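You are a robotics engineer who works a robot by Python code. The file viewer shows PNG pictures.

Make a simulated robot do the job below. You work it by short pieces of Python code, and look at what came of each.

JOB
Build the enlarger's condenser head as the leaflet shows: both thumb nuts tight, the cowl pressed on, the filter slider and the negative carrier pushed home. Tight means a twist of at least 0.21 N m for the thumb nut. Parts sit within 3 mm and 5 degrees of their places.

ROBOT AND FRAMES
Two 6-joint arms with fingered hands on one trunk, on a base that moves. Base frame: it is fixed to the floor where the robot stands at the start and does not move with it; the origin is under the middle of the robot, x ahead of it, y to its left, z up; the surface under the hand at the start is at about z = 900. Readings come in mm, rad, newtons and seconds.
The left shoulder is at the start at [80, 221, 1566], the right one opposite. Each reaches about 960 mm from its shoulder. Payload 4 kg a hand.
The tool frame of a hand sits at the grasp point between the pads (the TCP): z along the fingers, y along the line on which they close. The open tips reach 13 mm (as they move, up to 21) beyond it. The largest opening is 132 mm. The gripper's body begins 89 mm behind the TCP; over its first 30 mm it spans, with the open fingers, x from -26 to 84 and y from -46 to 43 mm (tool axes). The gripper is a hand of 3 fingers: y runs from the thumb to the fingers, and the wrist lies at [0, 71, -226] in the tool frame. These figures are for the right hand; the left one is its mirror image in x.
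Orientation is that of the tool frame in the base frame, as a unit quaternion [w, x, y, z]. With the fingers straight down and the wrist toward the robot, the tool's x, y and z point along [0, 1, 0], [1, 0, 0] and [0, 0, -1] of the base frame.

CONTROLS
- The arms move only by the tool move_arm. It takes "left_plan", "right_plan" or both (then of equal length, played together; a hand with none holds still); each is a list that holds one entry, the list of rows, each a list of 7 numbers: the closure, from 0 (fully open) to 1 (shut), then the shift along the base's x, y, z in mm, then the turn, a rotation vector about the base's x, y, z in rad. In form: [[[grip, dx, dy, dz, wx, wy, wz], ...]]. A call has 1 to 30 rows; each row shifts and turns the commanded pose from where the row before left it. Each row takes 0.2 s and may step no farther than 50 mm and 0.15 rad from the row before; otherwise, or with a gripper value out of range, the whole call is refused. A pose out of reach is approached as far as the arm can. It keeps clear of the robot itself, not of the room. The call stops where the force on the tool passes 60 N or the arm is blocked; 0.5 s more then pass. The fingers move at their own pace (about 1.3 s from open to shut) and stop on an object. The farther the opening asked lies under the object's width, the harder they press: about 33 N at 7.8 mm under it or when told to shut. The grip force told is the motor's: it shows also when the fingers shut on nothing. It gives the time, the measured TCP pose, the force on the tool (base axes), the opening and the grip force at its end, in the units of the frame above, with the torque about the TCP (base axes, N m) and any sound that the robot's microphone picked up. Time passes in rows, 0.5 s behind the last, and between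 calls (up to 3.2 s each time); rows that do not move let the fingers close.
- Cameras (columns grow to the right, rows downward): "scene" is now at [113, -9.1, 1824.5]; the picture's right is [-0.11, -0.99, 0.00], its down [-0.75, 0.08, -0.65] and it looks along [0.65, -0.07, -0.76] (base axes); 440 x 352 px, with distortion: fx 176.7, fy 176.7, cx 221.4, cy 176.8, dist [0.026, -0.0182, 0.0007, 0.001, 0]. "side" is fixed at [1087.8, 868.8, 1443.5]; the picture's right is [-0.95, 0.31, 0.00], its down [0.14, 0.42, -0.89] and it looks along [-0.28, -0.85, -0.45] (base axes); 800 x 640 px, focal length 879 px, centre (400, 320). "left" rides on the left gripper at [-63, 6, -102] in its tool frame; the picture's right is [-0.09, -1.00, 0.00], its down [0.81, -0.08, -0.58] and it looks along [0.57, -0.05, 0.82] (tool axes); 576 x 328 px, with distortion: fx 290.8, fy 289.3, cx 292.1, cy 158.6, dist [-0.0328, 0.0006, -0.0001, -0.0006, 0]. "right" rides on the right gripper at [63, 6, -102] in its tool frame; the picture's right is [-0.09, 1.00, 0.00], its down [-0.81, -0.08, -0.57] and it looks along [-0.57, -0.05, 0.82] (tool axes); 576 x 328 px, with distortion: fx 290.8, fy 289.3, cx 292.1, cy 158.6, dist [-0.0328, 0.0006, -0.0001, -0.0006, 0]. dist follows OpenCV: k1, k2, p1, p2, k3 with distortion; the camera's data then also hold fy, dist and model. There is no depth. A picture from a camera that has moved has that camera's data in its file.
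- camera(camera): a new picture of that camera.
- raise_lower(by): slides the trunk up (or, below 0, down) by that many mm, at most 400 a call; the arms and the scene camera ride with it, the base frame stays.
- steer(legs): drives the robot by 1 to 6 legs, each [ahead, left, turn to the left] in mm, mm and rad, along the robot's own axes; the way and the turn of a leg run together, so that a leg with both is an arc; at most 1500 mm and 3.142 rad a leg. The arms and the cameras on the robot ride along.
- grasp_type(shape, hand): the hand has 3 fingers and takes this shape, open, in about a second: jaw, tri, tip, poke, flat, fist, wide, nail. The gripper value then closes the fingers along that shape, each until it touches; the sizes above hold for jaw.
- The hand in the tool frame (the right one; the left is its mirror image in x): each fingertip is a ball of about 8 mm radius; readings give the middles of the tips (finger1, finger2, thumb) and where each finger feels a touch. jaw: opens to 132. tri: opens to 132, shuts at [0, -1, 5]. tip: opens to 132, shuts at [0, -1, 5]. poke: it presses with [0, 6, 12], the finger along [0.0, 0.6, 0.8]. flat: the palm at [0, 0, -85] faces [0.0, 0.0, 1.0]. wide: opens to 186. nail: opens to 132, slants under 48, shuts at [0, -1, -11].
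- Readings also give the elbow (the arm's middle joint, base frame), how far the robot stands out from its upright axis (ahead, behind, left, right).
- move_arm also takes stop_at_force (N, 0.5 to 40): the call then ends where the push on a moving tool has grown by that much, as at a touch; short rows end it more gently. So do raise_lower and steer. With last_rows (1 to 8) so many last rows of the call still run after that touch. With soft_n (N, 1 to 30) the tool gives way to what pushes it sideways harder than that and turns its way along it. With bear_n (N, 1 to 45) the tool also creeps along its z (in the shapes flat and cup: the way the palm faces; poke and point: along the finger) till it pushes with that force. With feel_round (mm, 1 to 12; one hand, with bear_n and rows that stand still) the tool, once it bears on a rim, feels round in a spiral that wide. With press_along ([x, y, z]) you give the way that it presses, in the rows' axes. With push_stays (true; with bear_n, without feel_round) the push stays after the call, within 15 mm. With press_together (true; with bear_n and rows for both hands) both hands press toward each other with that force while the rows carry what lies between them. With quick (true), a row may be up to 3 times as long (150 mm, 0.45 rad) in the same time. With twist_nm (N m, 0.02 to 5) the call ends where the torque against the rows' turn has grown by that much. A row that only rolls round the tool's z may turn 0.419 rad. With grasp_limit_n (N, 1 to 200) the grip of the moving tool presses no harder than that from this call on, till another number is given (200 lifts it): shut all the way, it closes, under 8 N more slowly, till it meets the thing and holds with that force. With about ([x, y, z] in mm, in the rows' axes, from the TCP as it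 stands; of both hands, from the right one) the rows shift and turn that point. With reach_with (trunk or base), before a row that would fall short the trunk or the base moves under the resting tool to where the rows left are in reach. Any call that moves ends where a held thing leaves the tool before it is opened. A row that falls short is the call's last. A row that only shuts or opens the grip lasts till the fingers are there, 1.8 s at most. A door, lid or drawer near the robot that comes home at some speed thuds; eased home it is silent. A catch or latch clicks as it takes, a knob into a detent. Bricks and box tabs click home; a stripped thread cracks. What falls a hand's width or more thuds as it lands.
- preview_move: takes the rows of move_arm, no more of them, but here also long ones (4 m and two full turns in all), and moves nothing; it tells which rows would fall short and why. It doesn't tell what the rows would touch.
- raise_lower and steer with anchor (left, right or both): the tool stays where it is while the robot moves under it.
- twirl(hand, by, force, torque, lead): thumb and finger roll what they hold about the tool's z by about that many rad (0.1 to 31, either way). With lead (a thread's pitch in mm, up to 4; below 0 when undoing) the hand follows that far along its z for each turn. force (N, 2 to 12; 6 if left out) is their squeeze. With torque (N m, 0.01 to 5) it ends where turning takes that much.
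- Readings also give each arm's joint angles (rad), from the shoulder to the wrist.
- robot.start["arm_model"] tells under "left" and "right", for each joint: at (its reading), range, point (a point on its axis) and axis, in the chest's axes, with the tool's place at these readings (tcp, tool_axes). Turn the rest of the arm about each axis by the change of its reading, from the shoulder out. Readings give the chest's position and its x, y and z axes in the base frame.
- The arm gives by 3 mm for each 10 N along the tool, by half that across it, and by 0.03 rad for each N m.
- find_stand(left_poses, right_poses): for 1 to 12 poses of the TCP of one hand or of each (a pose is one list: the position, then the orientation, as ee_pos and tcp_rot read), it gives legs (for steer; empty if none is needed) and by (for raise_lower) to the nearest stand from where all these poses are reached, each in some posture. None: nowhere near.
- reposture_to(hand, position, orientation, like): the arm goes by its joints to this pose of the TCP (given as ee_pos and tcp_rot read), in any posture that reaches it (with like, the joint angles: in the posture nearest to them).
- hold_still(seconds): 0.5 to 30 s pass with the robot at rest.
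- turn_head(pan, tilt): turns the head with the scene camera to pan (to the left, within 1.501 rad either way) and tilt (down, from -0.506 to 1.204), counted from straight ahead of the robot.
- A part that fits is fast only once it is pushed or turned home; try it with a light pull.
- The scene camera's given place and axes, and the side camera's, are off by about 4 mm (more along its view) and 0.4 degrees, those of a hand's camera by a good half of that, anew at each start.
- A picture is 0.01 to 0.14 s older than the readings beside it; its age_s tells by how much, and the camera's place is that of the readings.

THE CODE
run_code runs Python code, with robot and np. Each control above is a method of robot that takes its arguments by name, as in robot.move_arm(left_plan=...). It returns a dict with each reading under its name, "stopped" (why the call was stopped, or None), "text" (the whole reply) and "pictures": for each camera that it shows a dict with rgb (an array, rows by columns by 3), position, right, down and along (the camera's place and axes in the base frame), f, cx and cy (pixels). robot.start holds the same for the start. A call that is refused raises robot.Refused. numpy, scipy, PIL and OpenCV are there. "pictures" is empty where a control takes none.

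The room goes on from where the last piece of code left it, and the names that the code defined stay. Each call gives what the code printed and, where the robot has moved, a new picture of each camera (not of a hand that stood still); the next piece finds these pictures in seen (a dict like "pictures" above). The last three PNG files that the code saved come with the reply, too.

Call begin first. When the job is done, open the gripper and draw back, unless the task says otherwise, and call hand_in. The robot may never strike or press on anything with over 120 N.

Request:
begin()

```text
The code runs in /workdir/runs/start0.
time_s: 0.0
left_ee_pos: [484.7, 220.4, 987.2]
left_tcp_rot: [0.174, 0.685, 0.686, 0.174]
left_ft_force: [0.3, -0.2, 0.0]
left_ft_torque: [0.0, 0.03, 0.0]
left_finger_gap: 131.9
left_grasp_force: 0.0
left_shape: jaw
left_fingertips: [[-12.1, 74.0, 3.8], [11.5, 74.6, 5.4], [-0.5, -74.9, 4.0]]
left_joint angles: [0.0, -0.072, 0.0, 1.847, 0.0, -1.972, 0.0]
left_elbow: [87.9, 223.7, 1187.8]
right_ee_pos: [623.9, -318.1, 986.0]
right_tcp_rot: [0.0, 0.707, 0.707, -0.001]
right_ft_force: [0.8, 1.0, -0.1]
right_ft_torque: [0.01, -0.02, -0.02]
right_finger_gap: 132.0
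right_grasp_force: 0.0
right_shape: jaw
right_fingertips: [[12.0, 73.9, 5.7], [-12.4, 74.0, 5.0], [0.4, -75.5, 3.8]]
right_joint angles: [0.155, 0.799, 0.0, 0.532, -0.112, -2.019, -0.169]
right_elbow: [371.3, -267.1, 1329.0]
trunk travel left (down, up): [-818.0, 22.0]
robot x, y, heading: [-1.8, 4.4, 0.0]
stands out: [754.0, 290.0, 292.0, 362.0]
chest position: [4.2, -0.9, 1564.8]
chest axes: [[1.0, 0.0, -0.0027], [0.0, 1.0, 0.0003], [0.0027, -0.0003, 1.0]]
head pan, tilt: [-0.11, 0.859]
at 0 s; pictures: scene, right, left, side
```

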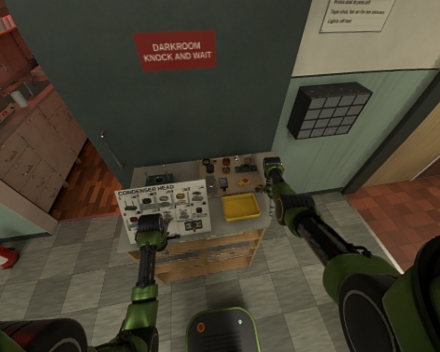

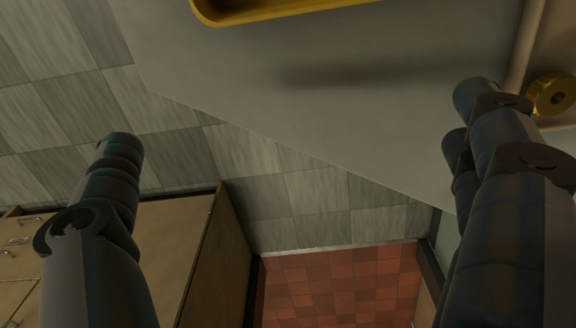

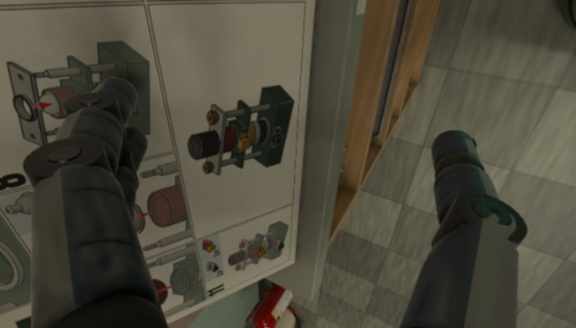

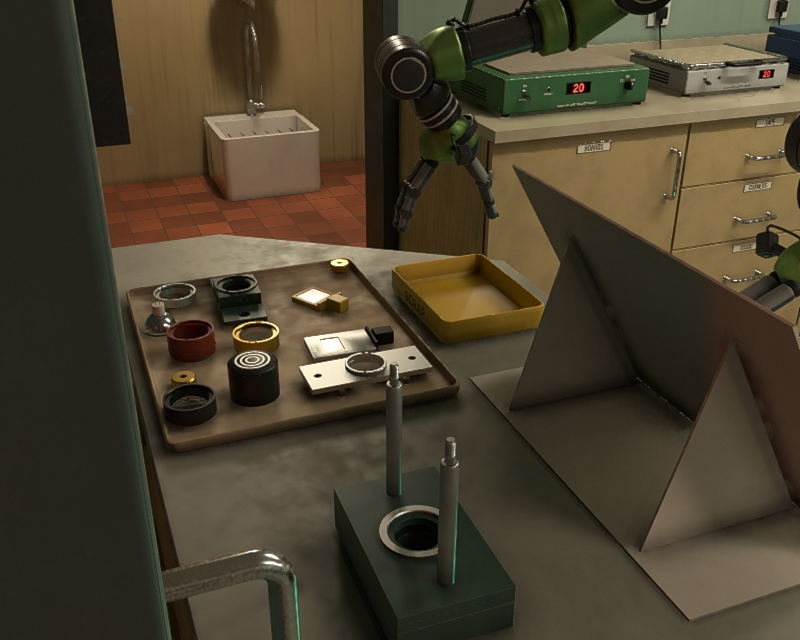

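```python
import numpy as np, cv2, json
from PIL import Image
print(robot.start.keys())
for k,v in robot.start['pictures'].items():
    print(k, {a:(b if a!='rgb' else b.shape) for a,b in v.items()})
print(robot.start['arm_model'])
def sv(img,name,scale=1,crop=None):
    if crop: img=img[crop[1]:crop[3],crop[0]:crop[2]]
    img=np.ascontiguousarray(img)
    if scale!=1: img=cv2.resize(img,None,fx=scale,fy=scale,interpolation=cv2.INTER_CUBIC)
    Image.fromarray(img).save(name)
P=robot.start['pictures']
sv(P['scene']['rgb'],'a.png',6,(100,140,300,270))
sv(P['side']['rgb'],'b.png',3,(110,230,480,470))
```

```text
dict_keys(['stopped', 'text', 'time_s', 'left_ee_pos', 'left_tcp_rot', 'left_ft_force', 'left_ft_torque', 'left_finger_gap', 'left_grasp_force', 'left_shape', 'left_fingertips', 'left_joint angles', 'left_elbow', 'right_ee_pos', 'right_tcp_rot', 'right_ft_force', 'right_ft_torque', 'right_finger_gap', 'right_grasp_force', 'right_shape', 'right_fingertips', 'right_joint angles', 'right_elbow', 'trunk travel left (down, up)', 'robot x, y, heading', 'stands out', 'chest position', 'chest axes', 'head pan, tilt', 'pictures', 'arm_model'])
scene {'position': array([ 113. ,   -9.1, 1824.5]), 'right': array([-0.1094, -0.994 ,  0.    ]), 'down': array([-0.7545,  0.083 , -0.651 ]), 'along': array([ 0.6471, -0.0712, -0.759 ]), 'f': 176.7, 'cx': 221.4, 'cy': 176.8, 'fy': 176.7, 'dist': array([ 0.026 , -0.0182,  0.0007,  0.001 ,  0.    ]), 'model': 'radial', 'age_s': 0.039, 'rgb': (352, 440, 3)}
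right {'position': array([ 629.2, -253.4, 1088. ]), 'right': array([ 0.9956, -0.0934, -0.0013]), 'down': array([-0.0758, -0.8158,  0.5734]), 'along': array([-0.0547, -0.5708, -0.8192]), 'f': 290.8, 'cx': 292.1, 'cy': 158.6, 'fy': 289.3, 'dist': array([-0.0328,  0.0006, -0.0001, -0.0006,  0.    ]), 'model': 'radial', 'age_s': 0.023, 'rgb': (328, 576, 3)}
left {'position': array([ 439.8,  157.9, 1080.3]), 'right': array([-0.8736, -0.0913, -0.4779]), 'down': array([-0.342 ,  0.8138,  0.47  ]), 'along': array([ 0.3459,  0.574 , -0.7421]), 'f': 290.8, 'cx': 292.1, 'cy': 158.6, 'fy': 289.3, 'dist': array([-0.0328,  0.0006, -0.0001, -0.0006,  0.    ]), 'model': 'radial', 'age_s': 0.021, 'rgb': (328, 576, 3)}
side {'position': array([1087.8,  868.8, 1443.5]), 'right': array([-0.9505,  0.3106,  0.    ]), 'down': array([ 0.1387,  0.4245, -0.8947]), 'along': array([-0.2779, -0.8505, -0.4466]), 'f': 879.2, 'cx': 400.0, 'cy': 320.0, 'age_s': 0.115, 'rgb': (640, 800, 3)}
{'left': {'at': [0.0, -0.07069, 0.0, 1.84638, -0.00017, -1.97187, -0.00017], 'range': [[-1.8675, 1.8675], [-1.15192, 2.16421], [0.0, 0.0], [0.03491, 2.56563], [-2.86234, 2.86234], [-2.00713, 2.00713], [-3.00197, 3.00197]], 'point': [[75.5, 221.3, 103.9], [75.7, 221.3, 0.3], [68.1, 221.2, -112.0], [88.1, 221.2, -376.4], [203.0, 221.1, -391.0], [430.6, 221.1, -343.1], [417.1, 221.1, -411.8]], 'axis': [[-0.0027, 0.0003, 1.0], [-0.0001, -1.0, 0.0003], [0.0, 0.0, 0.0], [-0.0001, -1.0, 0.0003], [-0.9785, 0.0, -0.2061], [0.0, -1.0, 0.0001], [0.1923, 0.0001, 0.9813]], 'slides': [False, False, False, False, False, False, False], 'tcp': [477.8, 221.1, -574.8], 'tool_axes': [[0.0003, 1.0, -0.0002], [0.8754, -0.0002, 0.4834], [0.4834, -0.0003, -0.8754]]}, 'right': {'at': [0.15621, 0.79971, 0.0, 0.5318, -0.11083, -2.0197, -0.1686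], 'range': [[-1.8675, 1.8675], [-1.15192, 2.16421], [0.0, 0.0], [0.03491, 2.56563], [-2.86234, 2.86234], [-2.00713, 2.00713], [-3.00197, 3.00197]], 'point': [[75.5, -220.4, 104.0], [75.7, -220.4, 0.4], [155.6, -233.0, -77.8], [368.1, -266.4, -232.9], [464.4, -281.6, -295.5], [687.8, -316.7, -350.0], [643.0, -316.7, -403.8]], 'axis': [[0.0027, -0.0003, -1.0], [-0.1556, -0.9878, -0.0001], [0.0, 0.0, 0.0], [-0.1556, -0.9878, -0.0001], [0.9603, -0.1512, -0.2344], [-0.129, -0.9858, 0.1074], [-0.6396, -0.0001, -0.7687]], 'slides': [False, False, False, False, False, False, False], 'tcp': [618.0, -316.8, -575.9], 'tool_axes': [[0.0, 1.0, -0.0001], [1.0, 0.0, 0.0042], [0.0042, -0.0001, -1.0]]}}
at 0 s; pictures: a.png, b.png
```

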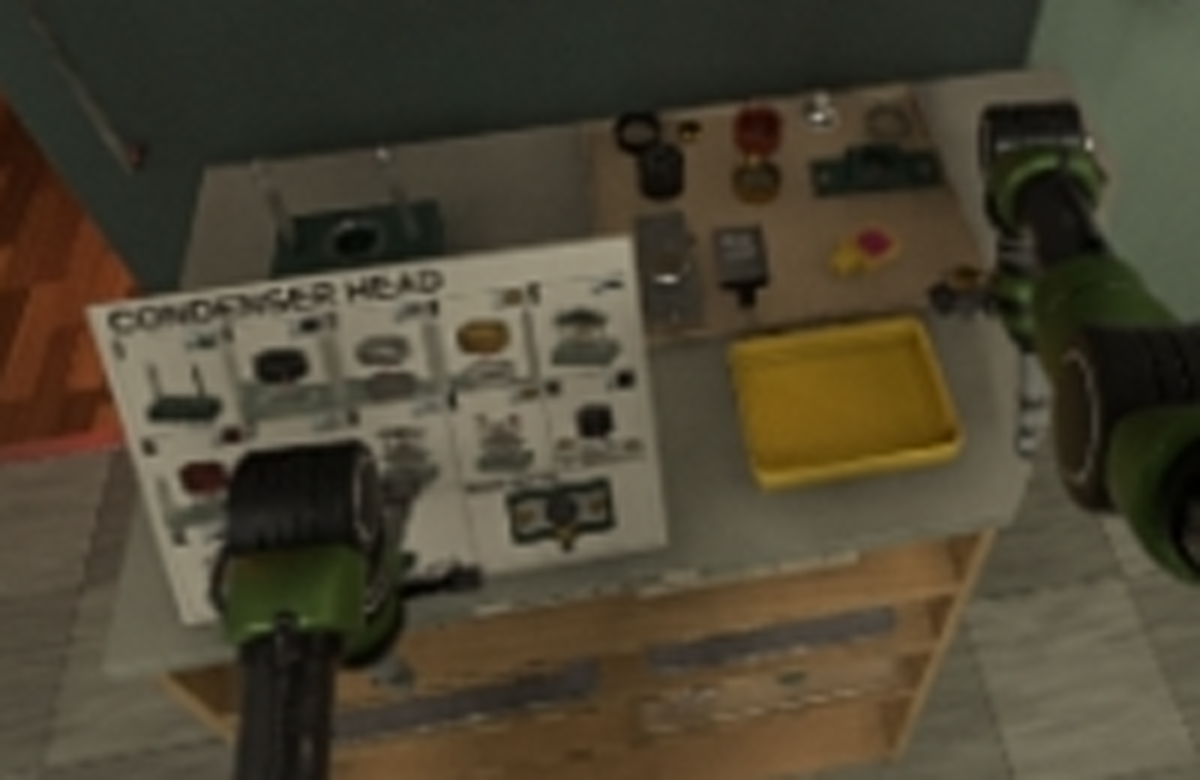

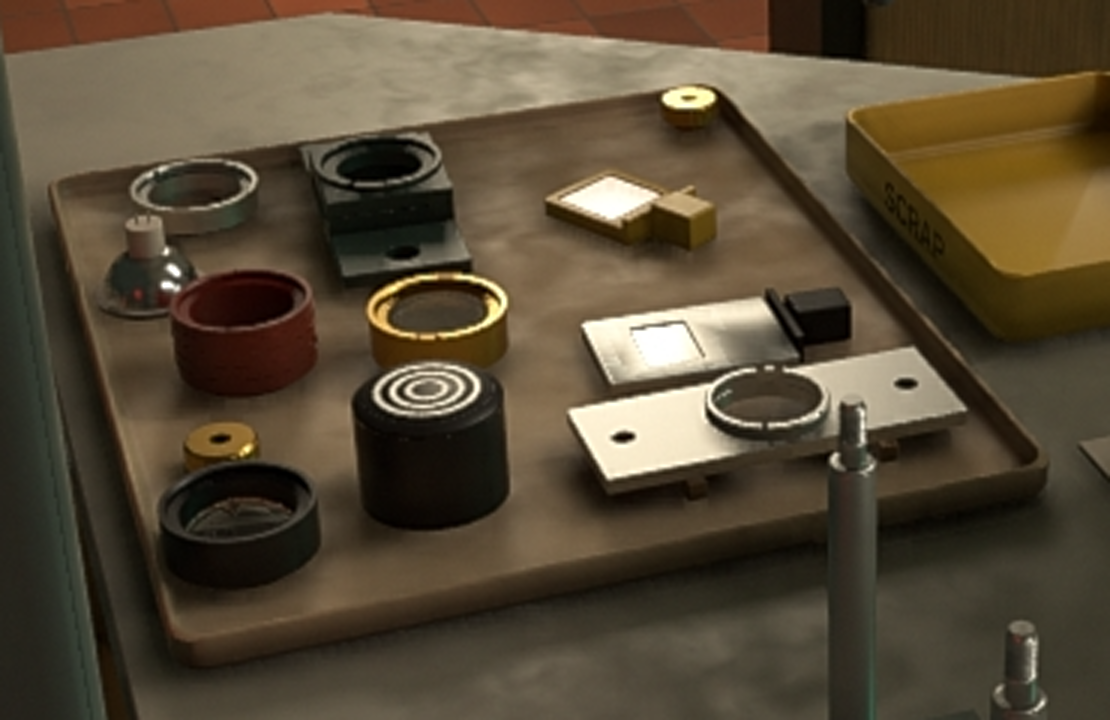

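```python
lib = r'''
import numpy as np, cv2, json, pickle
from PIL import Image
from scipy.spatial.transform import Rotation as Rot
np.set_printoptions(precision=3, suppress=True, linewidth=160)
def sv(img,name,scale=1,crop=None,gain=1.0,gamma=1.0):
    if crop: img=img[crop[1]:crop[3],crop[0]:crop[2]]
    img=np.ascontiguousarray(img)
    if gain!=1 or gamma!=1: img=(np.clip((img/255.*gain),0,1)**gamma*255).astype(np.uint8)
    if scale!=1: img=cv2.resize(img,None,fx=scale,fy=scale,interpolation=cv2.INTER_CUBIC)
    Image.fromarray(img).save(name)
def KD(p):
    K=np.array([[p['f'],0,p['cx']],[0,p.get('fy',p['f']),p['cy']],[0,0,1.]])
    return K,np.array(p.get('dist',np.zeros(5)),float)
def Rc(p):
    M=np.array([p['right'],p['down'],p['along']],float)
    U,_,V=np.linalg.svd(M); return U@V
def ray(p,uv):
    K,D=KD(p); n=cv2.undistortPoints(np.array(uv,float).reshape(-1,1,2),K,D).reshape(-1,2)
    d=np.c_[n,np.ones(len(n))]@Rc(p); d/=np.linalg.norm(d,axis=1)[:,None]
    return d[0] if np.ndim(uv)==1 else d
def onz(p,uv,z):
    d=ray(p,uv); o=np.array(p['position'],float)
    if d.ndim==1: return o+d*(z-o[2])/d[2]
    return o+d*((z-o[2])/d[:,2])[:,None]
def proj(p,X):
    K,D=KD(p); X=np.array(X,float); c=(X.reshape(-1,3)-p['position'])@Rc(p).T
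    x=c[:,0]/c[:,2]; y=c[:,1]/c[:,2]; r2=x*x+y*y
    k=1+D[0]*r2+D[1]*r2**2+D[4]*r2**3
    xd=x*k+2*D[2]*x*y+D[3]*(r2+2*x*x); yd=y*k+D[2]*(r2+2*y*y)+2*D[3]*x*y
    uv=np.c_[K[0,0]*xd+K[0,2],K[1,1]*yd+K[1,2]]
    uv[(c[:,2]<=0)|(r2>4)]=-1e4
    return uv[0] if X.ndim==1 else uv
def tri(obs):
    A=np.zeros((3,3));b=np.zeros(3)
    for p,uv in obs:
        d=ray(p,uv); M=np.eye(3)-np.outer(d,d); A+=M; b+=M@p['position']
    X=np.linalg.solve(A,b)
    return X,[np.round(proj(p,X)-np.array(uv),1).tolist() for p,uv in obs]
def q2R(q): return Rot.from_quat([q[1],q[2],q[3],q[0]]).as_matrix()
def R2q(R):
    q=Rot.from_matrix(R).as_quat(); return [float(q[3]),float(q[0]),float(q[1]),float(q[2])]
def rv(v): return Rot.from_rotvec(v).as_matrix()
def Rz(a): return rv([0,0,a])
RD=np.array([[0,1,0],[1,0,0],[0,0,-1.]]).T
def ortho(p,o,u,v,w,h,s):
    # picture of plane: pixel (i,j) -> o+u*j/s+v*i/s
    jj,ii=np.meshgrid(np.arange(int(w*s)),np.arange(int(h*s)))
    X=np.array(o)+jj.reshape(-1,1)/s*np.array(u)+ii.reshape(-1,1)/s*np.array(v)
    uv=proj(p,X).astype(np.float32).reshape(jj.shape+(2,))
    return cv2.remap(np.ascontiguousarray(p['rgb']),uv[...,0],uv[...,1],cv2.INTER_CUBIC)
'''
open('lib.py','w').write(lib); exec(lib)
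S=P['scene'];D=P['side']
print('leaf TR',tri([(S,(205,179.5)),(D,(514,166))]))
print('post R',tri([(S,(164,165.5)),(D,(394,364))]))
print('post L',tri([(S,(142.5,167.5)),(D,(450,438))]))
print('cowl',tri([(S,(210,166)),(D,(253,359))]))
print('red',tri([(S,(226.5,160.5)),(D,(191,329))]))
print('scrap',tri([(S,(222,197.5)),(D,(444,322))]))
for uv in [(211,231),(130.5,243.5),(118,251),(268,227),(134,168),(277,152)]: print(uv,onz(S,uv,900),onz(S,uv,880))
for uv in [(472,379),(688,619),(172,452),(458,392),(128,292)]: print(uv,onz(D,uv,900),onz(D,uv,880))
```

```text
leaf TR (array([ 672.687,    9.262, 1160.498]), [[0.2, -0.3], [1.3, 1.0]])
post R (array([ 885.737,  247.09 , 1071.876]), [[0.4, -0.8], [4.8, 3.5]])
post L (array([ 880.82 ,  368.872, 1073.792]), [[0.5, -0.8], [6.3, 4.0]])
cowl (array([971.011, -25.543, 948.061]), [[0.2, -0.5], [2.4, 2.1]])
red (array([1028.458, -148.604,  934.732]), [[0.2, -0.7], [3.2, 3.0]])
scrap (array([714.534, -80.552, 930.05 ]), [[0.3, -0.5], [2.2, 1.6]])
(211, 231) [520.928   3.081 900.   ] [529.753   3.344 880.   ]
(130.5, 243.5) [500.556 422.371 900.   ] [508.941 431.705 880.   ]
(118, 251) [468.972 476.393 900.   ] [476.673 486.895 880.   ]
(268, 227) [ 510.077 -311.591  900.   ] [ 518.667 -318.135  880.   ]
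(134, 168) [1052.649  518.233  900.   ] [1072.977  529.641  880.   ]
(277, 152) [1107.428 -555.11   900.   ] [1128.94  -566.922  880.   ]
(472, 379) [716.156  14.288 900.   ] [702.48  -17.157 880.   ]
(688, 619) [695.418 431.346 900.   ] [680.978 415.248 880.   ]
(172, 452) [1077.902   57.387  900.   ] [1077.538   27.528  880.   ]
(458, 392) [743.582  37.425 900.   ] [730.915   6.832 880.   ]
(128, 292) [1103.071 -379.242  900.   ] [1103.633 -425.168  880.   ]
at 0 s; pictures: none, as the robot has not moved
```

```python
lib2 = r'''
ST={'last':robot.start}
GR={'left':0.0,'right':0.0}
PICS={}
def upd(r):
    if 'left_ee_pos' in r or 'right_ee_pos' in r:
        ST['last']={**ST['last'],**r}
    return r
def pose(h):
    r=ST['last']; return np.array(r[h+'_ee_pos'],float), q2R(r[h+'_tcp_rot'])
def rep(h,r=None):
    r=r or ST['last']
    p,R=np.array(r[h+'_ee_pos']),q2R(r[h+'_tcp_rot'])
    print(h,'t',r.get('time_s'),'pos',p,'z',R[:,2],'y',R[:,1],'F',r[h+'_ft_force'],'T',r[h+'_ft_torque'],'gap',r[h+'_finger_gap'],'gf',r[h+'_grasp_force'],'stop',r.get('stopped'),{k:v for k,v in r.items() if ('sound' in k or 'touch' in k or 'hear' in k)})
def rows_to(h,p=None,R=None,g=None,step=40,ang=0.13,frm=None,nmin=1):
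    p0,R0=frm or pose(h)
    p=p0 if p is None else np.array(p,float); R=R0 if R is None else R
    g=GR[h] if g is None else g
    d=p-p0; w=Rot.from_matrix(R@R0.T).as_rotvec()
    n=max(nmin,int(np.ceil(np.linalg.norm(d)/step)),int(np.ceil(np.linalg.norm(w)/ang)))
    return [[float(g)]+[float(x) for x in d/n]+[float(x) for x in w/n] for _ in range(n)]
def run(h,rows,**kw):
    r=None
    for i in range(0,len(rows),30):
        r=upd(robot.move_arm(**{h+'_plan':[rows[i:i+30]]},**kw)); GR[h]=rows[min(i+30,len(rows))-1][0]
        if r['stopped']: break
    return r
def go(h,p=None,R=None,g=None,step=40,ang=0.13,quiet=False,**kw):
    r=run(h,rows_to(h,p,R,g,step,ang),**kw)
    if not quiet or r['stopped']: rep(h,r)
    return r
def rel(h,d,g=None,step=40,w=(0,0,0),ang=0.13,quiet=False,**kw):
    p,R=pose(h); return go(h,p+np.array(d,float),rv(w)@R,g,step,ang,quiet,**kw)
def prev(h,wps):
    frm=pose(h); rows=[]
    for p,R in wps:
        R=frm[1] if R is None else R
        rows+=rows_to(h,p,R,None,150,0.4,frm); frm=(np.array(p,float),R)
    r=robot.preview_move(**{h+'_plan':[rows]}); print(r['text']); return r
def cam(c,name=None):
    p=robot.camera(camera=c)['pictures'][c]
    if name:
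        PICS[name]=p; pickle.dump(p,open('pic_'+name+'.pkl','wb'))
    return p
def camT(h):
    s=-1 if h=='left' else 1
    o=np.array([63.*s,6,-102]); M=np.array([[-0.09,1.0*s,0],[-0.81*s,-0.08,-0.575],[-0.572*s,-0.05,0.82]])
    U,_,V=np.linalg.svd(M); return o,U@V
def Rfrom(z,y):
    z=np.array(z,float);z/=np.linalg.norm(z); y=np.array(y,float); y-=z*(y@z); y/=np.linalg.norm(y)
    return np.c_[np.cross(y,z),y,z]
'''
open('lib2.py','w').write(lib2); exec(lib2)
# camera mounts from the start data
CT={}
for h in ['left','right']:
    p,R=pose(h); c=P[h]
    CT[h]=(R.T@(c['position']-p), Rc(c)@R); print(h,CT[h])
def campose(h,cpos,along,right):
    a=np.array(along,float);a/=np.linalg.norm(a); r=np.array(right,float); r-=a*(r@a); r/=np.linalg.norm(r)
    M=np.array([r,np.cross(a,r),a]); R=M.T@CT[h][1]
    return np.array(cpos)-R@CT[h][0],R
n=np.array([-0.866,-0.04,0.5]); up=np.array([0.5,0.02,0.866]); lr=np.array([0.045,-1,0])
C=np.array([586,215,1030.])
p1,R1=campose('left',C+n*290,-n,lr); print(p1,R1)
p0,R0=pose('left')
prev('left',[(p0+[-70,0,80],None),(p1,R1)])
```

```text
left (array([ -62.471,    4.852, -103.265]), array([[-0.09 , -0.996,  0.003],
       [ 0.814, -0.075, -0.576],
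       [ 0.574, -0.049,  0.818]]))
right (array([  64.556,    5.156, -102.099]), array([[-0.093,  0.996,  0.   ],
       [-0.817, -0.077, -0.572],
       [-0.57 , -0.053,  0.82 ]]))
[ 443.235  208.844 1121.943] [[ 0.086 -0.051  0.995]
 [ 0.094  0.995  0.042]
 [-0.992  0.09   0.09 ]]
left hand would fall short: row 1, 2, 4, 5, 6 (row 1: joint 5 at its end (1 is at the shoulder); short by 84.0 mm and 0.0 rad; the last pose is in reach with the trunk moved by -700.0 mm; with reach_with the robot looks for a place from which the rows are in reach)
left fingertips at the last pose, as now bent (base frame): [[441.0, 282.0, 1142.0], [443.0, 284.0, 1119.0], [449.0, 135.0, 1117.0]]
at 0 s; pictures: scene, side
```

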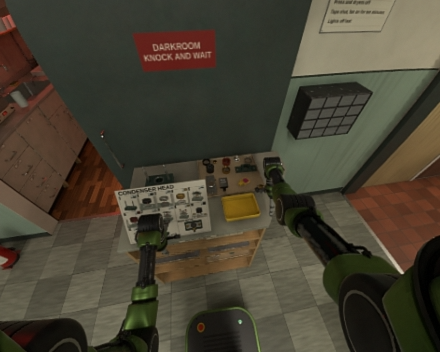

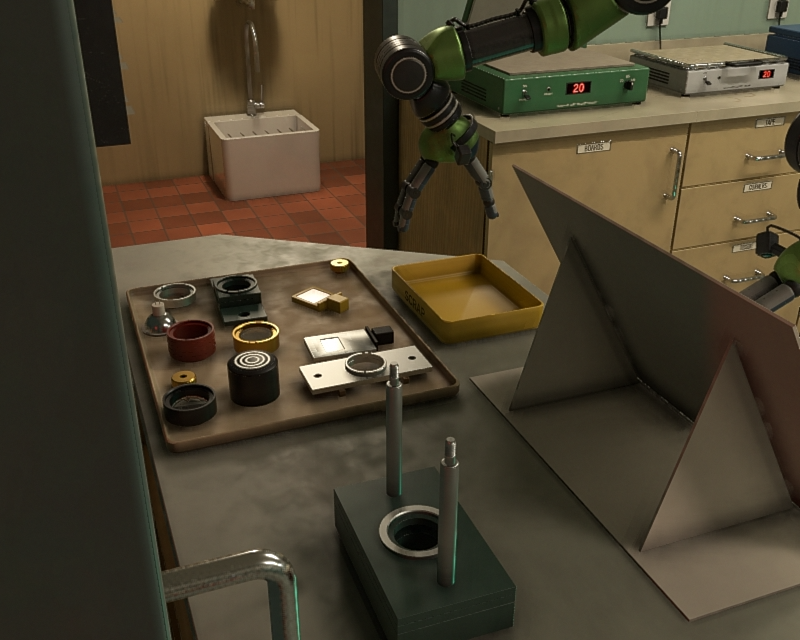

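```python
lib3 = r'''
from scipy.optimize import least_squares
AM=robot.start['arm_model']
IDX=[0,1,3,4,5,6]
def fk_chest(h,q,pts=False):
    m=AM[h]; R=np.eye(3); t=np.zeros(3); PT=[]
    for i in range(7):
        pnt=np.array(m['point'][i]); PT.append(R@pnt+t)
        if i==2: continue
        a=np.array(m['axis'][i]); a=a/np.linalg.norm(a); Ri=rv(a*(q[i]-m['at'][i]))
        t=R@(pnt-Ri@pnt)+t; R=R@Ri
    p=R@np.array(m['tcp'])+t; Rt=R@np.array(m['tool_axes']).T
    return (p,Rt,np.array(PT)) if pts else (p,Rt)
def chest():
    r=ST['last']; return np.array(r['chest position'],float),np.array(r['chest axes'],float).T
def fk(h,q,ch=None,pts=False):
    c,A=ch or chest(); o=fk_chest(h,q,pts)
    if pts: return A@o[0]+c,A@o[1],o[2]@A.T+c
    return A@o[0]+c,A@o[1]
def ik(h,p,R,q0=None,ch=None):
    q0=np.array(ST['last'][h+'_joint angles'] if q0 is None else q0,float)
    rg=np.array(AM[h]['range'])[IDX]
    def f(x):
        q=np.zeros(7);q[IDX]=x; pp,RR=fk(h,q,ch)
        return np.r_[pp-p,200*Rot.from_matrix(RR@R.T).as_rotvec()]
    s=least_squares(f,np.clip(q0[IDX],rg[:,0]+1e-4,rg[:,1]-1e-4),bounds=(rg[:,0],rg[:,1]),max_nfev=40,xtol=1e-5,ftol=1e-5)
    q=np.zeros(7);q[IDX]=s.x
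    return q,np.linalg.norm(s.fun),np.min(np.minimum(s.x-rg[:,0],rg[:,1]-s.x))
def ikall(h,p,R,ch=None):
    out=[]
    for j5,j6,j7 in [(0,-1,0),(0,1,0),(0,-1,2),(0,-1,-2),(2,1,0),(-2,1,0),(2,-1,0),(-2,-1,0),(0,1,2),(0,1,-2),(2,1,2),(-2,1,-2),(2,1,-2),(-2,1,2)]:
        q,e,m=ik(h,p,R,[0,0.4,0,1.2,j5,j6,j7],ch)
        if e<1 and not any(np.abs(q-o[0]).max()<0.02 for o in out): out.append((q,m))
    return out
'''
open('lib3.py','w').write(lib3); exec(lib3)
for h in ['left','right']:
    print(fk(h,ST['last'][h+'_joint angles']),pose(h))
for roll in [0,45,90,135,180,-45,-90,-135]:
    rr=rv(-n/np.linalg.norm(n)*np.radians(roll))@lr
    p1,R1=campose('left',C+n*280,-n,rr)
    print(roll,p1,R1[:,2],ikall('left',p1,R1))
```

```text
(array([479.787, 220.348, 988.487]), array([[ 0.   ,  0.877,  0.48 ],
       [ 1.   , -0.   , -0.   ],
       [-0.   ,  0.48 , -0.877]])) (array([484.7, 220.4, 987.2]), array([[-0.001,  0.879,  0.477],
       [ 1.   ,  0.001,  0.   ],
       [-0.   ,  0.477, -0.879]]))
(array([ 620.54 , -317.082,  986.761]), array([[-0.002,  1.   ,  0.002],
       [ 1.   ,  0.002, -0.001],
       [-0.001,  0.002, -1.   ]])) (array([ 623.9, -318.1,  986. ]), array([[-0.   ,  1.   , -0.001],
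       [ 1.   , -0.   , -0.001],
       [-0.001, -0.001, -1.   ]]))
0 [ 451.895  209.244 1116.943] [0.995 0.042 0.09 ] [(array([ 0.333, -0.564,  0.   ,  1.874,  1.753, -1.011, -0.444]), np.float64(0.5877004430008455)), (array([ 0.332, -0.564,  0.   ,  1.874, -1.388,  1.01 ,  2.697]), np.float64(0.30462706828175534))]
45 [ 451.118  203.239 1115.117] [ 0.928 -0.367 -0.058] [(array([ 0.552, -0.445,  0.   ,  2.028,  1.066, -1.51 , -0.539]), np.float64(0.49698087942000346)), (array([ 0.552, -0.445,  0.   ,  2.028, -2.076,  1.51 ,  2.603]), np.float64(0.39894043759947717))]
90 [ 448.396  200.383 1110.174] [ 0.732 -0.543 -0.412] [(array([ 0.397, -0.32 ,  0.   ,  2.202,  0.479, -1.749, -0.772]), np.float64(0.2579149668522822)), (array([ 0.397, -0.32 ,  0.   ,  2.202, -2.662,  1.749,  2.369]), np.float64(0.2000931837918576))]
135 [ 445.323  202.351 1105.008] [ 0.522 -0.381 -0.763] [(array([ 0.057, -0.231,  0.   ,  2.293, -0.183, -1.846, -1.085]), np.float64(0.16116069351229))]
180 [ 443.698  207.989 1102.646] [ 0.42   0.023 -0.907] [(array([-0.319, -0.218,  0.   ,  2.236, -0.843, -1.754, -1.413]), np.float64(0.2534823042126364)), (array([-0.319, -0.218,  0.   ,  2.236,  2.299,  1.753,  1.729]), np.float64(0.2536923088304266))]
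-45 [ 450.271  214.882 1114.581] [ 0.893  0.446 -0.053] [(array([-0.366, -0.554,  0.   ,  1.825,  0.359,  0.65 ,  1.699]), np.float64(0.597599520042517)), (array([-0.367, -0.554,  0.   ,  1.824, -2.782, -0.65 , -1.443]), np.float64(0.08046123879572153))]
-90 [ 447.197  216.85  1109.415] [ 0.683  0.608 -0.405] [(array([-0.665, -0.413,  0.   ,  1.906,  1.283,  1.159,  1.378]), np.float64(0.6598724727644822)), (array([-0.665, -0.413,  0.   ,  1.905, -1.859, -1.16 , -1.764]), np.float64(0.6601415649121003))]
-135 [ 444.475  213.994 1104.471] [ 0.487  0.433 -0.759] [(array([-0.588, -0.286,  0.   ,  2.074, -1.377, -1.514, -1.642]), np.float64(0.49205910191303026)), (array([-0.587, -0.286,  0.   ,  2.074,  1.764,  1.514,  1.499]), np.float64(0.49195022640309816))]
at 0 s; pictures: none, as the robot has not moved
```

```python
lib4 = r'''
def jpath(h,qs,N=200):
    q0=np.array(ST['last'][h+'_joint angles'],float); out=[]
    for q1 in qs:
        q1=np.array(q1,float)
        out+=[q0+(q1-q0)*t for t in np.linspace(0,1,N)]; q0=q1
    return out
def jrows(h,qs,step=35,ang=0.11):
    path=[fk(h,q) for q in jpath(h,qs)]
    rows=[];pl,Rl=path[0]
    for i,(p,R) in enumerate(path):
        w=Rot.from_matrix(R@Rl.T).as_rotvec()
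        if np.linalg.norm(p-pl)>step or np.linalg.norm(w)>ang or i==len(path)-1:
            rows.append([GR[h]]+[float(x) for x in p-pl]+[float(x) for x in w]); pl,Rl=p,R
    return rows
def handpts(h):
    s=-1 if h=='left' else 1
    return np.array([[28,82,13],[-28,82,13],[10,-84,13],[-10,-84,13],[28,82,-50],[-28,82,-50],[0,-84,-50],[90*s,25,-95],[90*s,-15,-95],[90*s,25,-130],[90*s,-15,-130],[-30*s,45,-120],[-30*s,-45,-120]],float)
'''
open('lib4.py','w').write(lib4); exec(lib4)
n=n/np.linalg.norm(n)
p1,R1=campose('left',C+n*280,-n,lr)
q1=ikall('left',p1,R1)[0][0]
for q in jpath('left',[q1],12):
    p,R,J=fk('left',q,pts=True); H=handpts('left')@R.T+p
    print(p, round(((H-C)@n).min()), round(H[:,2].min()), J[3],J[5])
rows=jrows('left',[q1]); print(len(rows)); print(robot.preview_move(left_plan=[rows])['text'])
```

```text
[479.787 220.348 988.487] 16 937 [  90.79   220.413 1188.214] [ 433.402  220.303 1220.353]
[474.827 191.239 979.728] 17 924 [  73.947  220.232 1188.104] [ 417.457  230.502 1205.737]
[470.483 163.827 979.06 ] 22 919 [  57.152  219.035 1188.746] [ 400.632  239.701 1191.844]
[467.349 140.103 985.846] 31 924 [  40.484  216.827 1190.14 ] [ 383.008  247.843 1178.697]
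[465.708 121.874 998.944] 41 937 [  24.022  213.622 1192.283] [ 364.668  254.874 1166.321]
[ 465.494  110.629 1016.799] 53 956 [   7.845  209.437 1195.17 ] [ 345.702  260.749 1154.736]
[ 466.28   107.418 1037.554] 65 981 [  -7.972  204.296 1198.796] [ 326.199  265.429 1143.963]
[ 467.314  112.758 1059.195] 78 1008 [ -23.356  198.23  1203.153] [ 306.255  268.881 1134.019]
[ 467.586  126.577 1079.693] 92 1036 [ -38.234  191.273 1208.232] [ 285.964  271.079 1124.922]
[ 465.929  148.193 1097.155] 106 1054 [ -52.537  183.465 1214.025] [ 265.424  272.006 1116.687]
[ 461.135  176.344 1109.952] 121 1064 [ -66.2    174.852 1220.518] [ 244.733  271.65  1109.327]
[ 452.083  209.253 1116.834] 137 1072 [ -79.162  165.483 1227.7  ] [ 223.99   270.006 1102.853]
18
left hand would fall short: row 17, 18 (row 17: the arm would meet the robot's body; short by 19.0 mm and 0.105 rad; the last pose is in reach with the trunk moved by -700.0 mm; with reach_with the robot looks for a place from which the rows are in reach)
left fingertips at the last pose, as now bent (base frame): [[455.0, 282.0, 1136.0], [457.0, 285.0, 1112.0], [462.0, 135.0, 1111.0]]
at 0 s; pictures: scene, side
```

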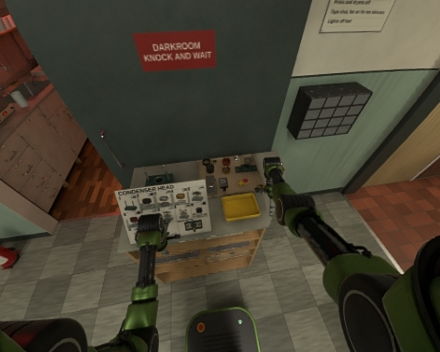

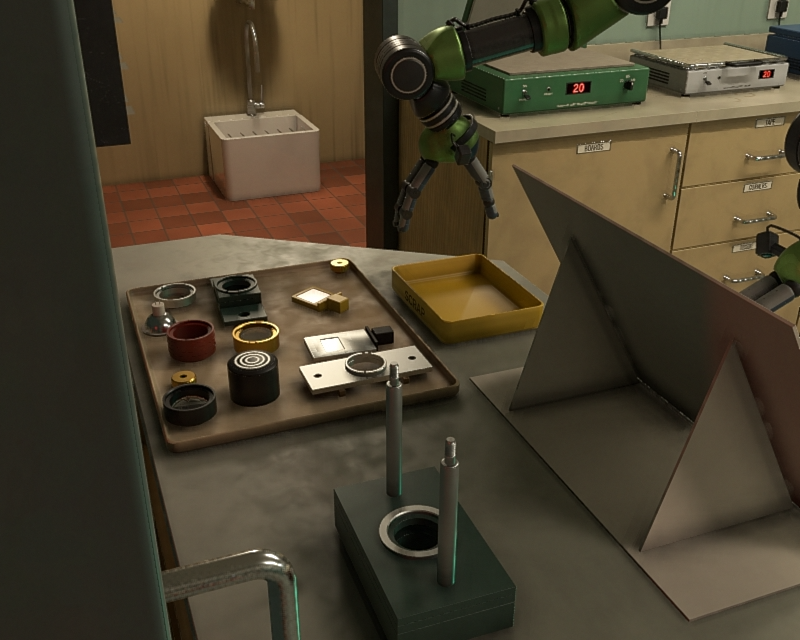

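```python
p1,R1=campose('left',C+n*270,-n,-up)
q1=ikall('left',p1,R1)[0][0]; print(q1)
for q in jpath('left',[q1],8):
    p,R,J=fk('left',q,pts=True); H=handpts('left')@R.T+p
    print(p, round(((H-C)@n).min()), round(H[:,2].min()), J[3],J[5])
rows=jrows('left',[q1]); print(len(rows)); t=robot.preview_move(left_plan=[rows])['text']; print(t)
if 'short' not in t or 'no row' in t:
    r=run('left',rows); rep('left'); print(r['text'])
```

```text
[ 0.384 -0.298  0.     2.171  0.475 -1.736 -0.768]
[479.787 220.348 988.487] 16 937 [  90.79   220.413 1188.214] [ 433.402  220.303 1220.353]
[478.159 216.246 996.874] 23 941 [  78.598  220.338 1188.059] [ 420.217  238.997 1224.993]
[ 476.28   212.283 1008.561] 33 948 [  66.485  218.928 1188.298] [ 406.019  256.238 1230.02 ]
[ 473.979  208.711 1023.266] 45 958 [  54.573  216.195 1188.932] [ 390.939  271.974 1235.434]
[ 471.077  205.708 1040.654] 61 970 [  42.982  212.162 1189.959] [ 375.114  286.16  1241.232]
[ 467.406  203.378 1060.349] 80 985 [  31.832  206.864 1191.378] [ 358.68   298.766 1247.413]
[ 462.823  201.749 1081.951] 102 1003 [  21.235  200.344 1193.188] [ 341.775  309.773 1253.974]
[ 457.228  200.79  1105.051] 127 1023 [  11.304  192.657 1195.388] [ 324.538  319.174 1260.912]
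8
every row is in reach
left fingertips at the last pose, as now bent (base frame): [[491.0, 184.0, 1171.0], [503.0, 204.0, 1166.0], [428.0, 203.0, 1037.0]]
left t 3.0 pos [ 459.9  201.2 1104.9] z [ 0.733 -0.538 -0.416] y [ 0.462 -0.055  0.885] F [-0.6, -0.5, -0.9] T [0.02, 0.0, 0.01] gap 131.9 gf 0.1 stop None {}
time_s: 3.0
left_ee_pos: [459.9, 201.2, 1104.9]
left_tcp_rot: [0.507, 0.702, 0.464, 0.187]
left_ft_force: [-0.6, -0.5, -0.9]
left_ft_torque: [0.02, 0.0, 0.01]
left_finger_gap: 131.9
left_grasp_force: 0.1
left_shape: jaw
left_fingertips: [[-12.1, 74.0, 3.8], [11.5, 74.6, 5.4], [-0.5, -74.9, 4.0]]
left_joint angles: [0.386, -0.3, 0.0, 2.173, 0.475, -1.737, -0.764]
left_elbow: [10.3, 192.2, 1198.7]
right_ee_pos: [623.7, -318.2, 985.7]
right_tcp_rot: [0.0, 0.707, 0.707, -0.001]
right_ft_force: [0.6, 0.5, 0.9]
right_ft_torque: [0.0, 0.03, 0.02]
right_finger_gap: 132.0
right_grasp_force: 0.0
right_shape: jaw
right_fingertips: [[12.0, 73.9, 5.7], [-12.4, 74.0, 5.0], [0.4, -75.5, 3.8]]
right_joint angles: [0.157, 0.806, 0.0, 0.518, -0.11, -2.014, -0.168]
right_elbow: [371.6, -266.4, 1334.8]
left joints allow a turn about the tool's z of: [1.745, -3.142]
trunk travel left (down, up): [-818.0, 22.0]
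robot x, y, heading: [-1.8, 4.4, 0.0]
stands out: [754.0, 290.0, 380.0, 362.0]
chest position: [3.1, -1.5, 1565.5]
chest axes: [[1.0, 0.0, -0.0024], [0.0, 1.0, 0.0002], [0.0024, -0.0002, 1.0]]
head pan, tilt: [-0.11, 0.859]
at 3 s; pictures: scene, left, side
```

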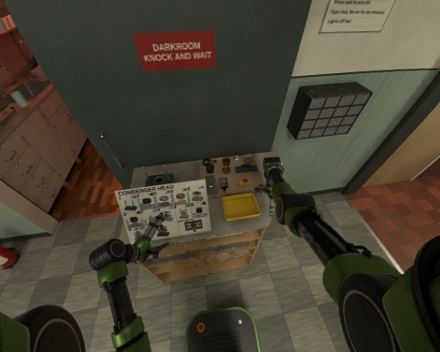

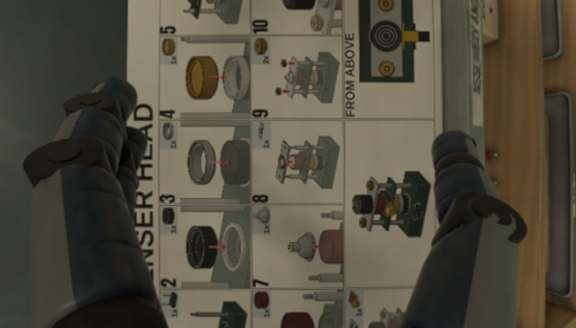

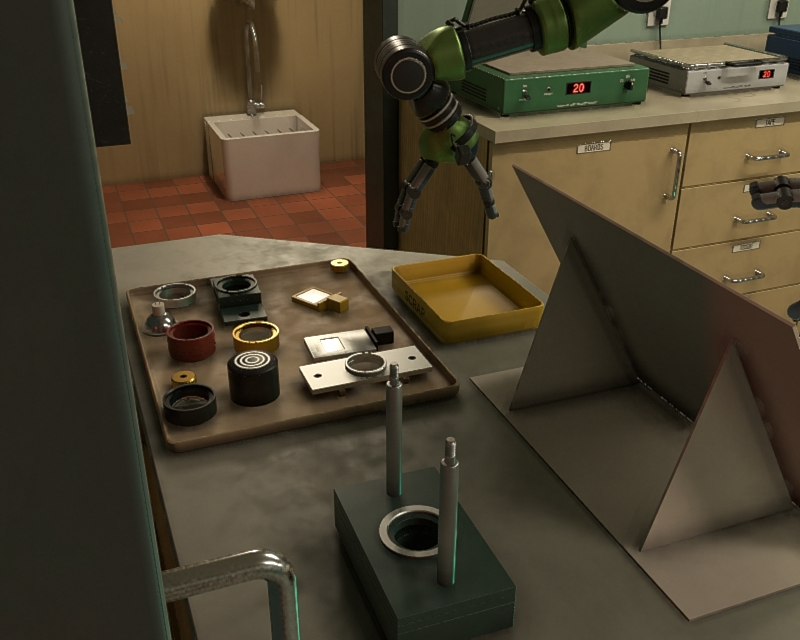

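```python
L1=seen['left']; PICS['L1']=L1
for a,b in [((165,232),(344,289)),((292,205),(434,289)),((200,145),(362,204))]:
    X,e=tri([(P['left'],a),(L1,b)]); print(X,e,(X-C)@n)
im=ortho(L1,C-lr*220+up*160,lr,-up,440,320,3); sv(im,'a.png',gain=1.5)
```

```text
[573.832 340.095 984.454] [[12.7, 0.8], [-8.9, -3.8]] -17.226108782393666
[513.134 334.079 914.329] [[-0.9, 0.2], [0.9, -0.1]] 0.5035357728548988
[550.025 254.929 975.353] [[-0.8, 0.0], [0.5, 0.0]] 2.2320783884044464
at 3 s; pictures: a.png
```

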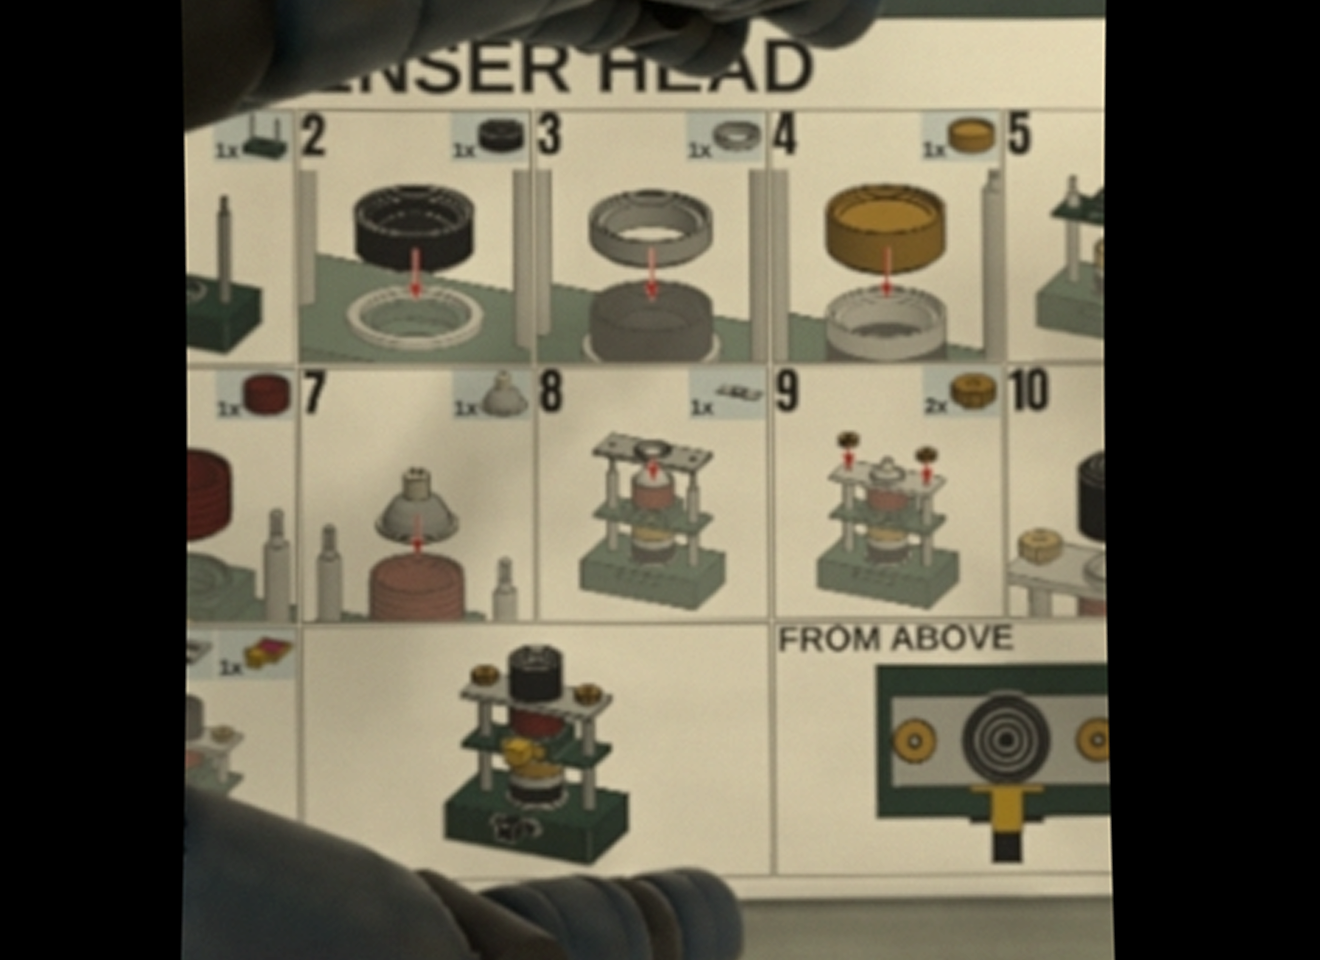

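```python
views=[(120,55),(120,-35),(0,-35),(0,55),(-130,55),(-130,-40)]
wps=[]
for u,v in views:
    p1,R1=campose('left',C+lr*u+up*v+n*175,-n,-up)
    H=handpts('left')@R1.T+p1
    print(u,v,p1,((H-C)@n).min(),H[:,2].min(),ik('left',p1,R1)); wps.append((p1,R1))
t=prev('left',wps)
```

```text
120 55 [ 572.334   85.687 1105.218] 31.90468364937431 1023.2717548298274 (array([-0.043, -0.036,  0.   ,  1.926,  0.376, -1.582, -0.389]), np.float64(7.543909609564637e-10), np.float64(0.42526396292667346))
120 -35 [ 527.334   83.887 1027.278] 31.976627698660305 945.3317548298273 (array([-0.055, -0.175,  0.   ,  1.837,  0.381, -1.365, -0.463]), np.float64(5.642412518781357e-12), np.float64(0.6421506384764799))
0 -35 [ 521.934  203.887 1027.278] 31.853123747385943 945.3317548298273 (array([ 0.319, -0.147,  0.   ,  1.81 ,  0.46 , -1.52 , -0.805]), np.float64(5.093893333510734e-13), np.float64(0.4868483469918914))
0 55 [ 566.934  205.687 1105.218] 31.78117969809995 1023.2717548298274 (array([ 0.286, -0.012,  0.   ,  1.9  ,  0.458, -1.707, -0.676]), np.float64(9.20835124842245e-11), np.float64(0.2997430921835238))
-130 55 [ 561.084  335.687 1105.218] 31.647383750886103 1023.2717548298274 (array([ 0.591,  0.12 ,  0.   ,  1.746,  0.498, -1.822, -0.95 ]), np.float64(2.931838463115122e-13), np.float64(0.185136881572032))
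-130 -40 [ 513.584  333.787 1022.948] 31.72332469179902 941.0017548298272 (array([ 0.656, -0.002,  0.   ,  1.649,  0.483, -1.659, -1.112]), np.float64(2.837893237508102e-08), np.float64(0.3481849172143341))
every row is in reach
left fingertips at the last pose, as now bent (base frame): [[544.0, 316.0, 1089.0], [557.0, 336.0, 1085.0], [482.0, 336.0, 955.0]]
at 3 s; pictures: scene, side
```

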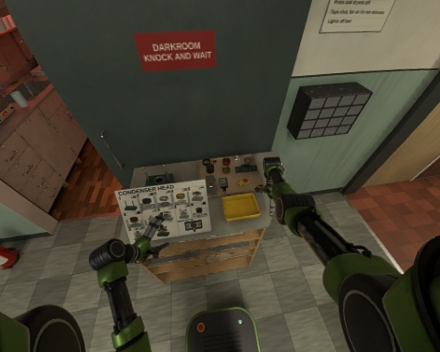

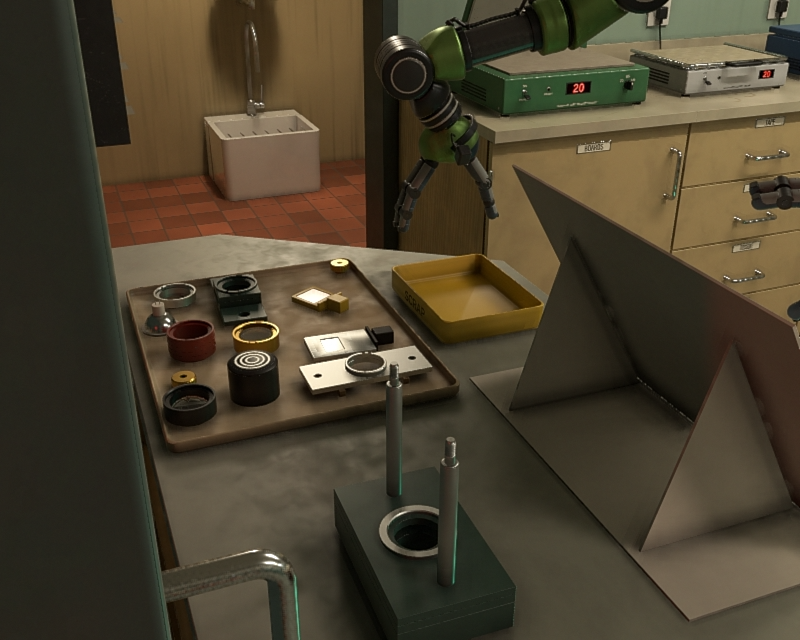

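```python
LV=[]
for i,(p1,R1) in enumerate(wps):
    r=go('left',p1,R1,step=30)
    if r['stopped']: break
    LV.append([cam('left','leaf%d'%i)]+[cam('left') for _ in range(3)])
def lview(i,w=190,h=200,s=5):
    u,v=views[i]
    ims=[ortho(p,C+lr*(u-w/2)+up*(v+h/2),lr,-up,w,h,s).astype(float) for p in LV[i]]
    return np.mean(ims,0).astype(np.uint8)
sv(np.hstack([lview(4),lview(5)]),'a.png',gain=1.5)
sv(np.hstack([lview(3),lview(2)]),'b.png',gain=1.5)
sv(np.hstack([lview(0),lview(1)]),'c.png',gain=1.5)
```

```text
left t 4.8 pos [ 570.2   84.7 1104.1] z [ 0.732 -0.543 -0.411] y [ 0.454 -0.06   0.889] F [0.5, 0.2, 0.4] T [0.03, 0.0, -0.02] gap 131.9 gf 0.0 stop None {}
left t 6.0 pos [ 529.2   83.5 1028.3] z [ 0.73  -0.543 -0.415] y [ 0.46  -0.06   0.886] F [-0.6, 1.0, 0.6] T [0.03, -0.01, 0.03] gap 131.9 gf 0.1 stop None {}
left t 7.6 pos [ 521.2  205.3 1027.7] z [ 0.727 -0.546 -0.416] y [ 0.462 -0.059  0.885] F [0.1, 0.3, 0.3] T [-0.01, -0.04, 0.03] gap 131.9 gf 0.0 stop None {}
left t 8.8 pos [ 565.7  204.7 1104.8] z [ 0.733 -0.543 -0.41 ] y [ 0.454 -0.058  0.889] F [0.6, -0.6, -0.7] T [0.03, 0.01, -0.03] gap 131.9 gf 0.0 stop None {}
left t 11.1 pos [ 559.5  336.4 1106.5] z [ 0.736 -0.539 -0.41 ] y [ 0.455 -0.055  0.889] F [0.8, -0.6, -0.5] T [-0.01, -0.01, 0.0] gap 131.9 gf 0.0 stop None {}
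left t 12.5 pos [ 516.1  332.6 1023.9] z [ 0.731 -0.543 -0.414] y [ 0.462 -0.054  0.886] F [0.8, -0.2, 0.9] T [0.0, -0.04, 0.0] gap 131.9 gf 0.0 stop None {}
at 13 s; pictures: scene, left, side, a.png, b.png, c.png
```

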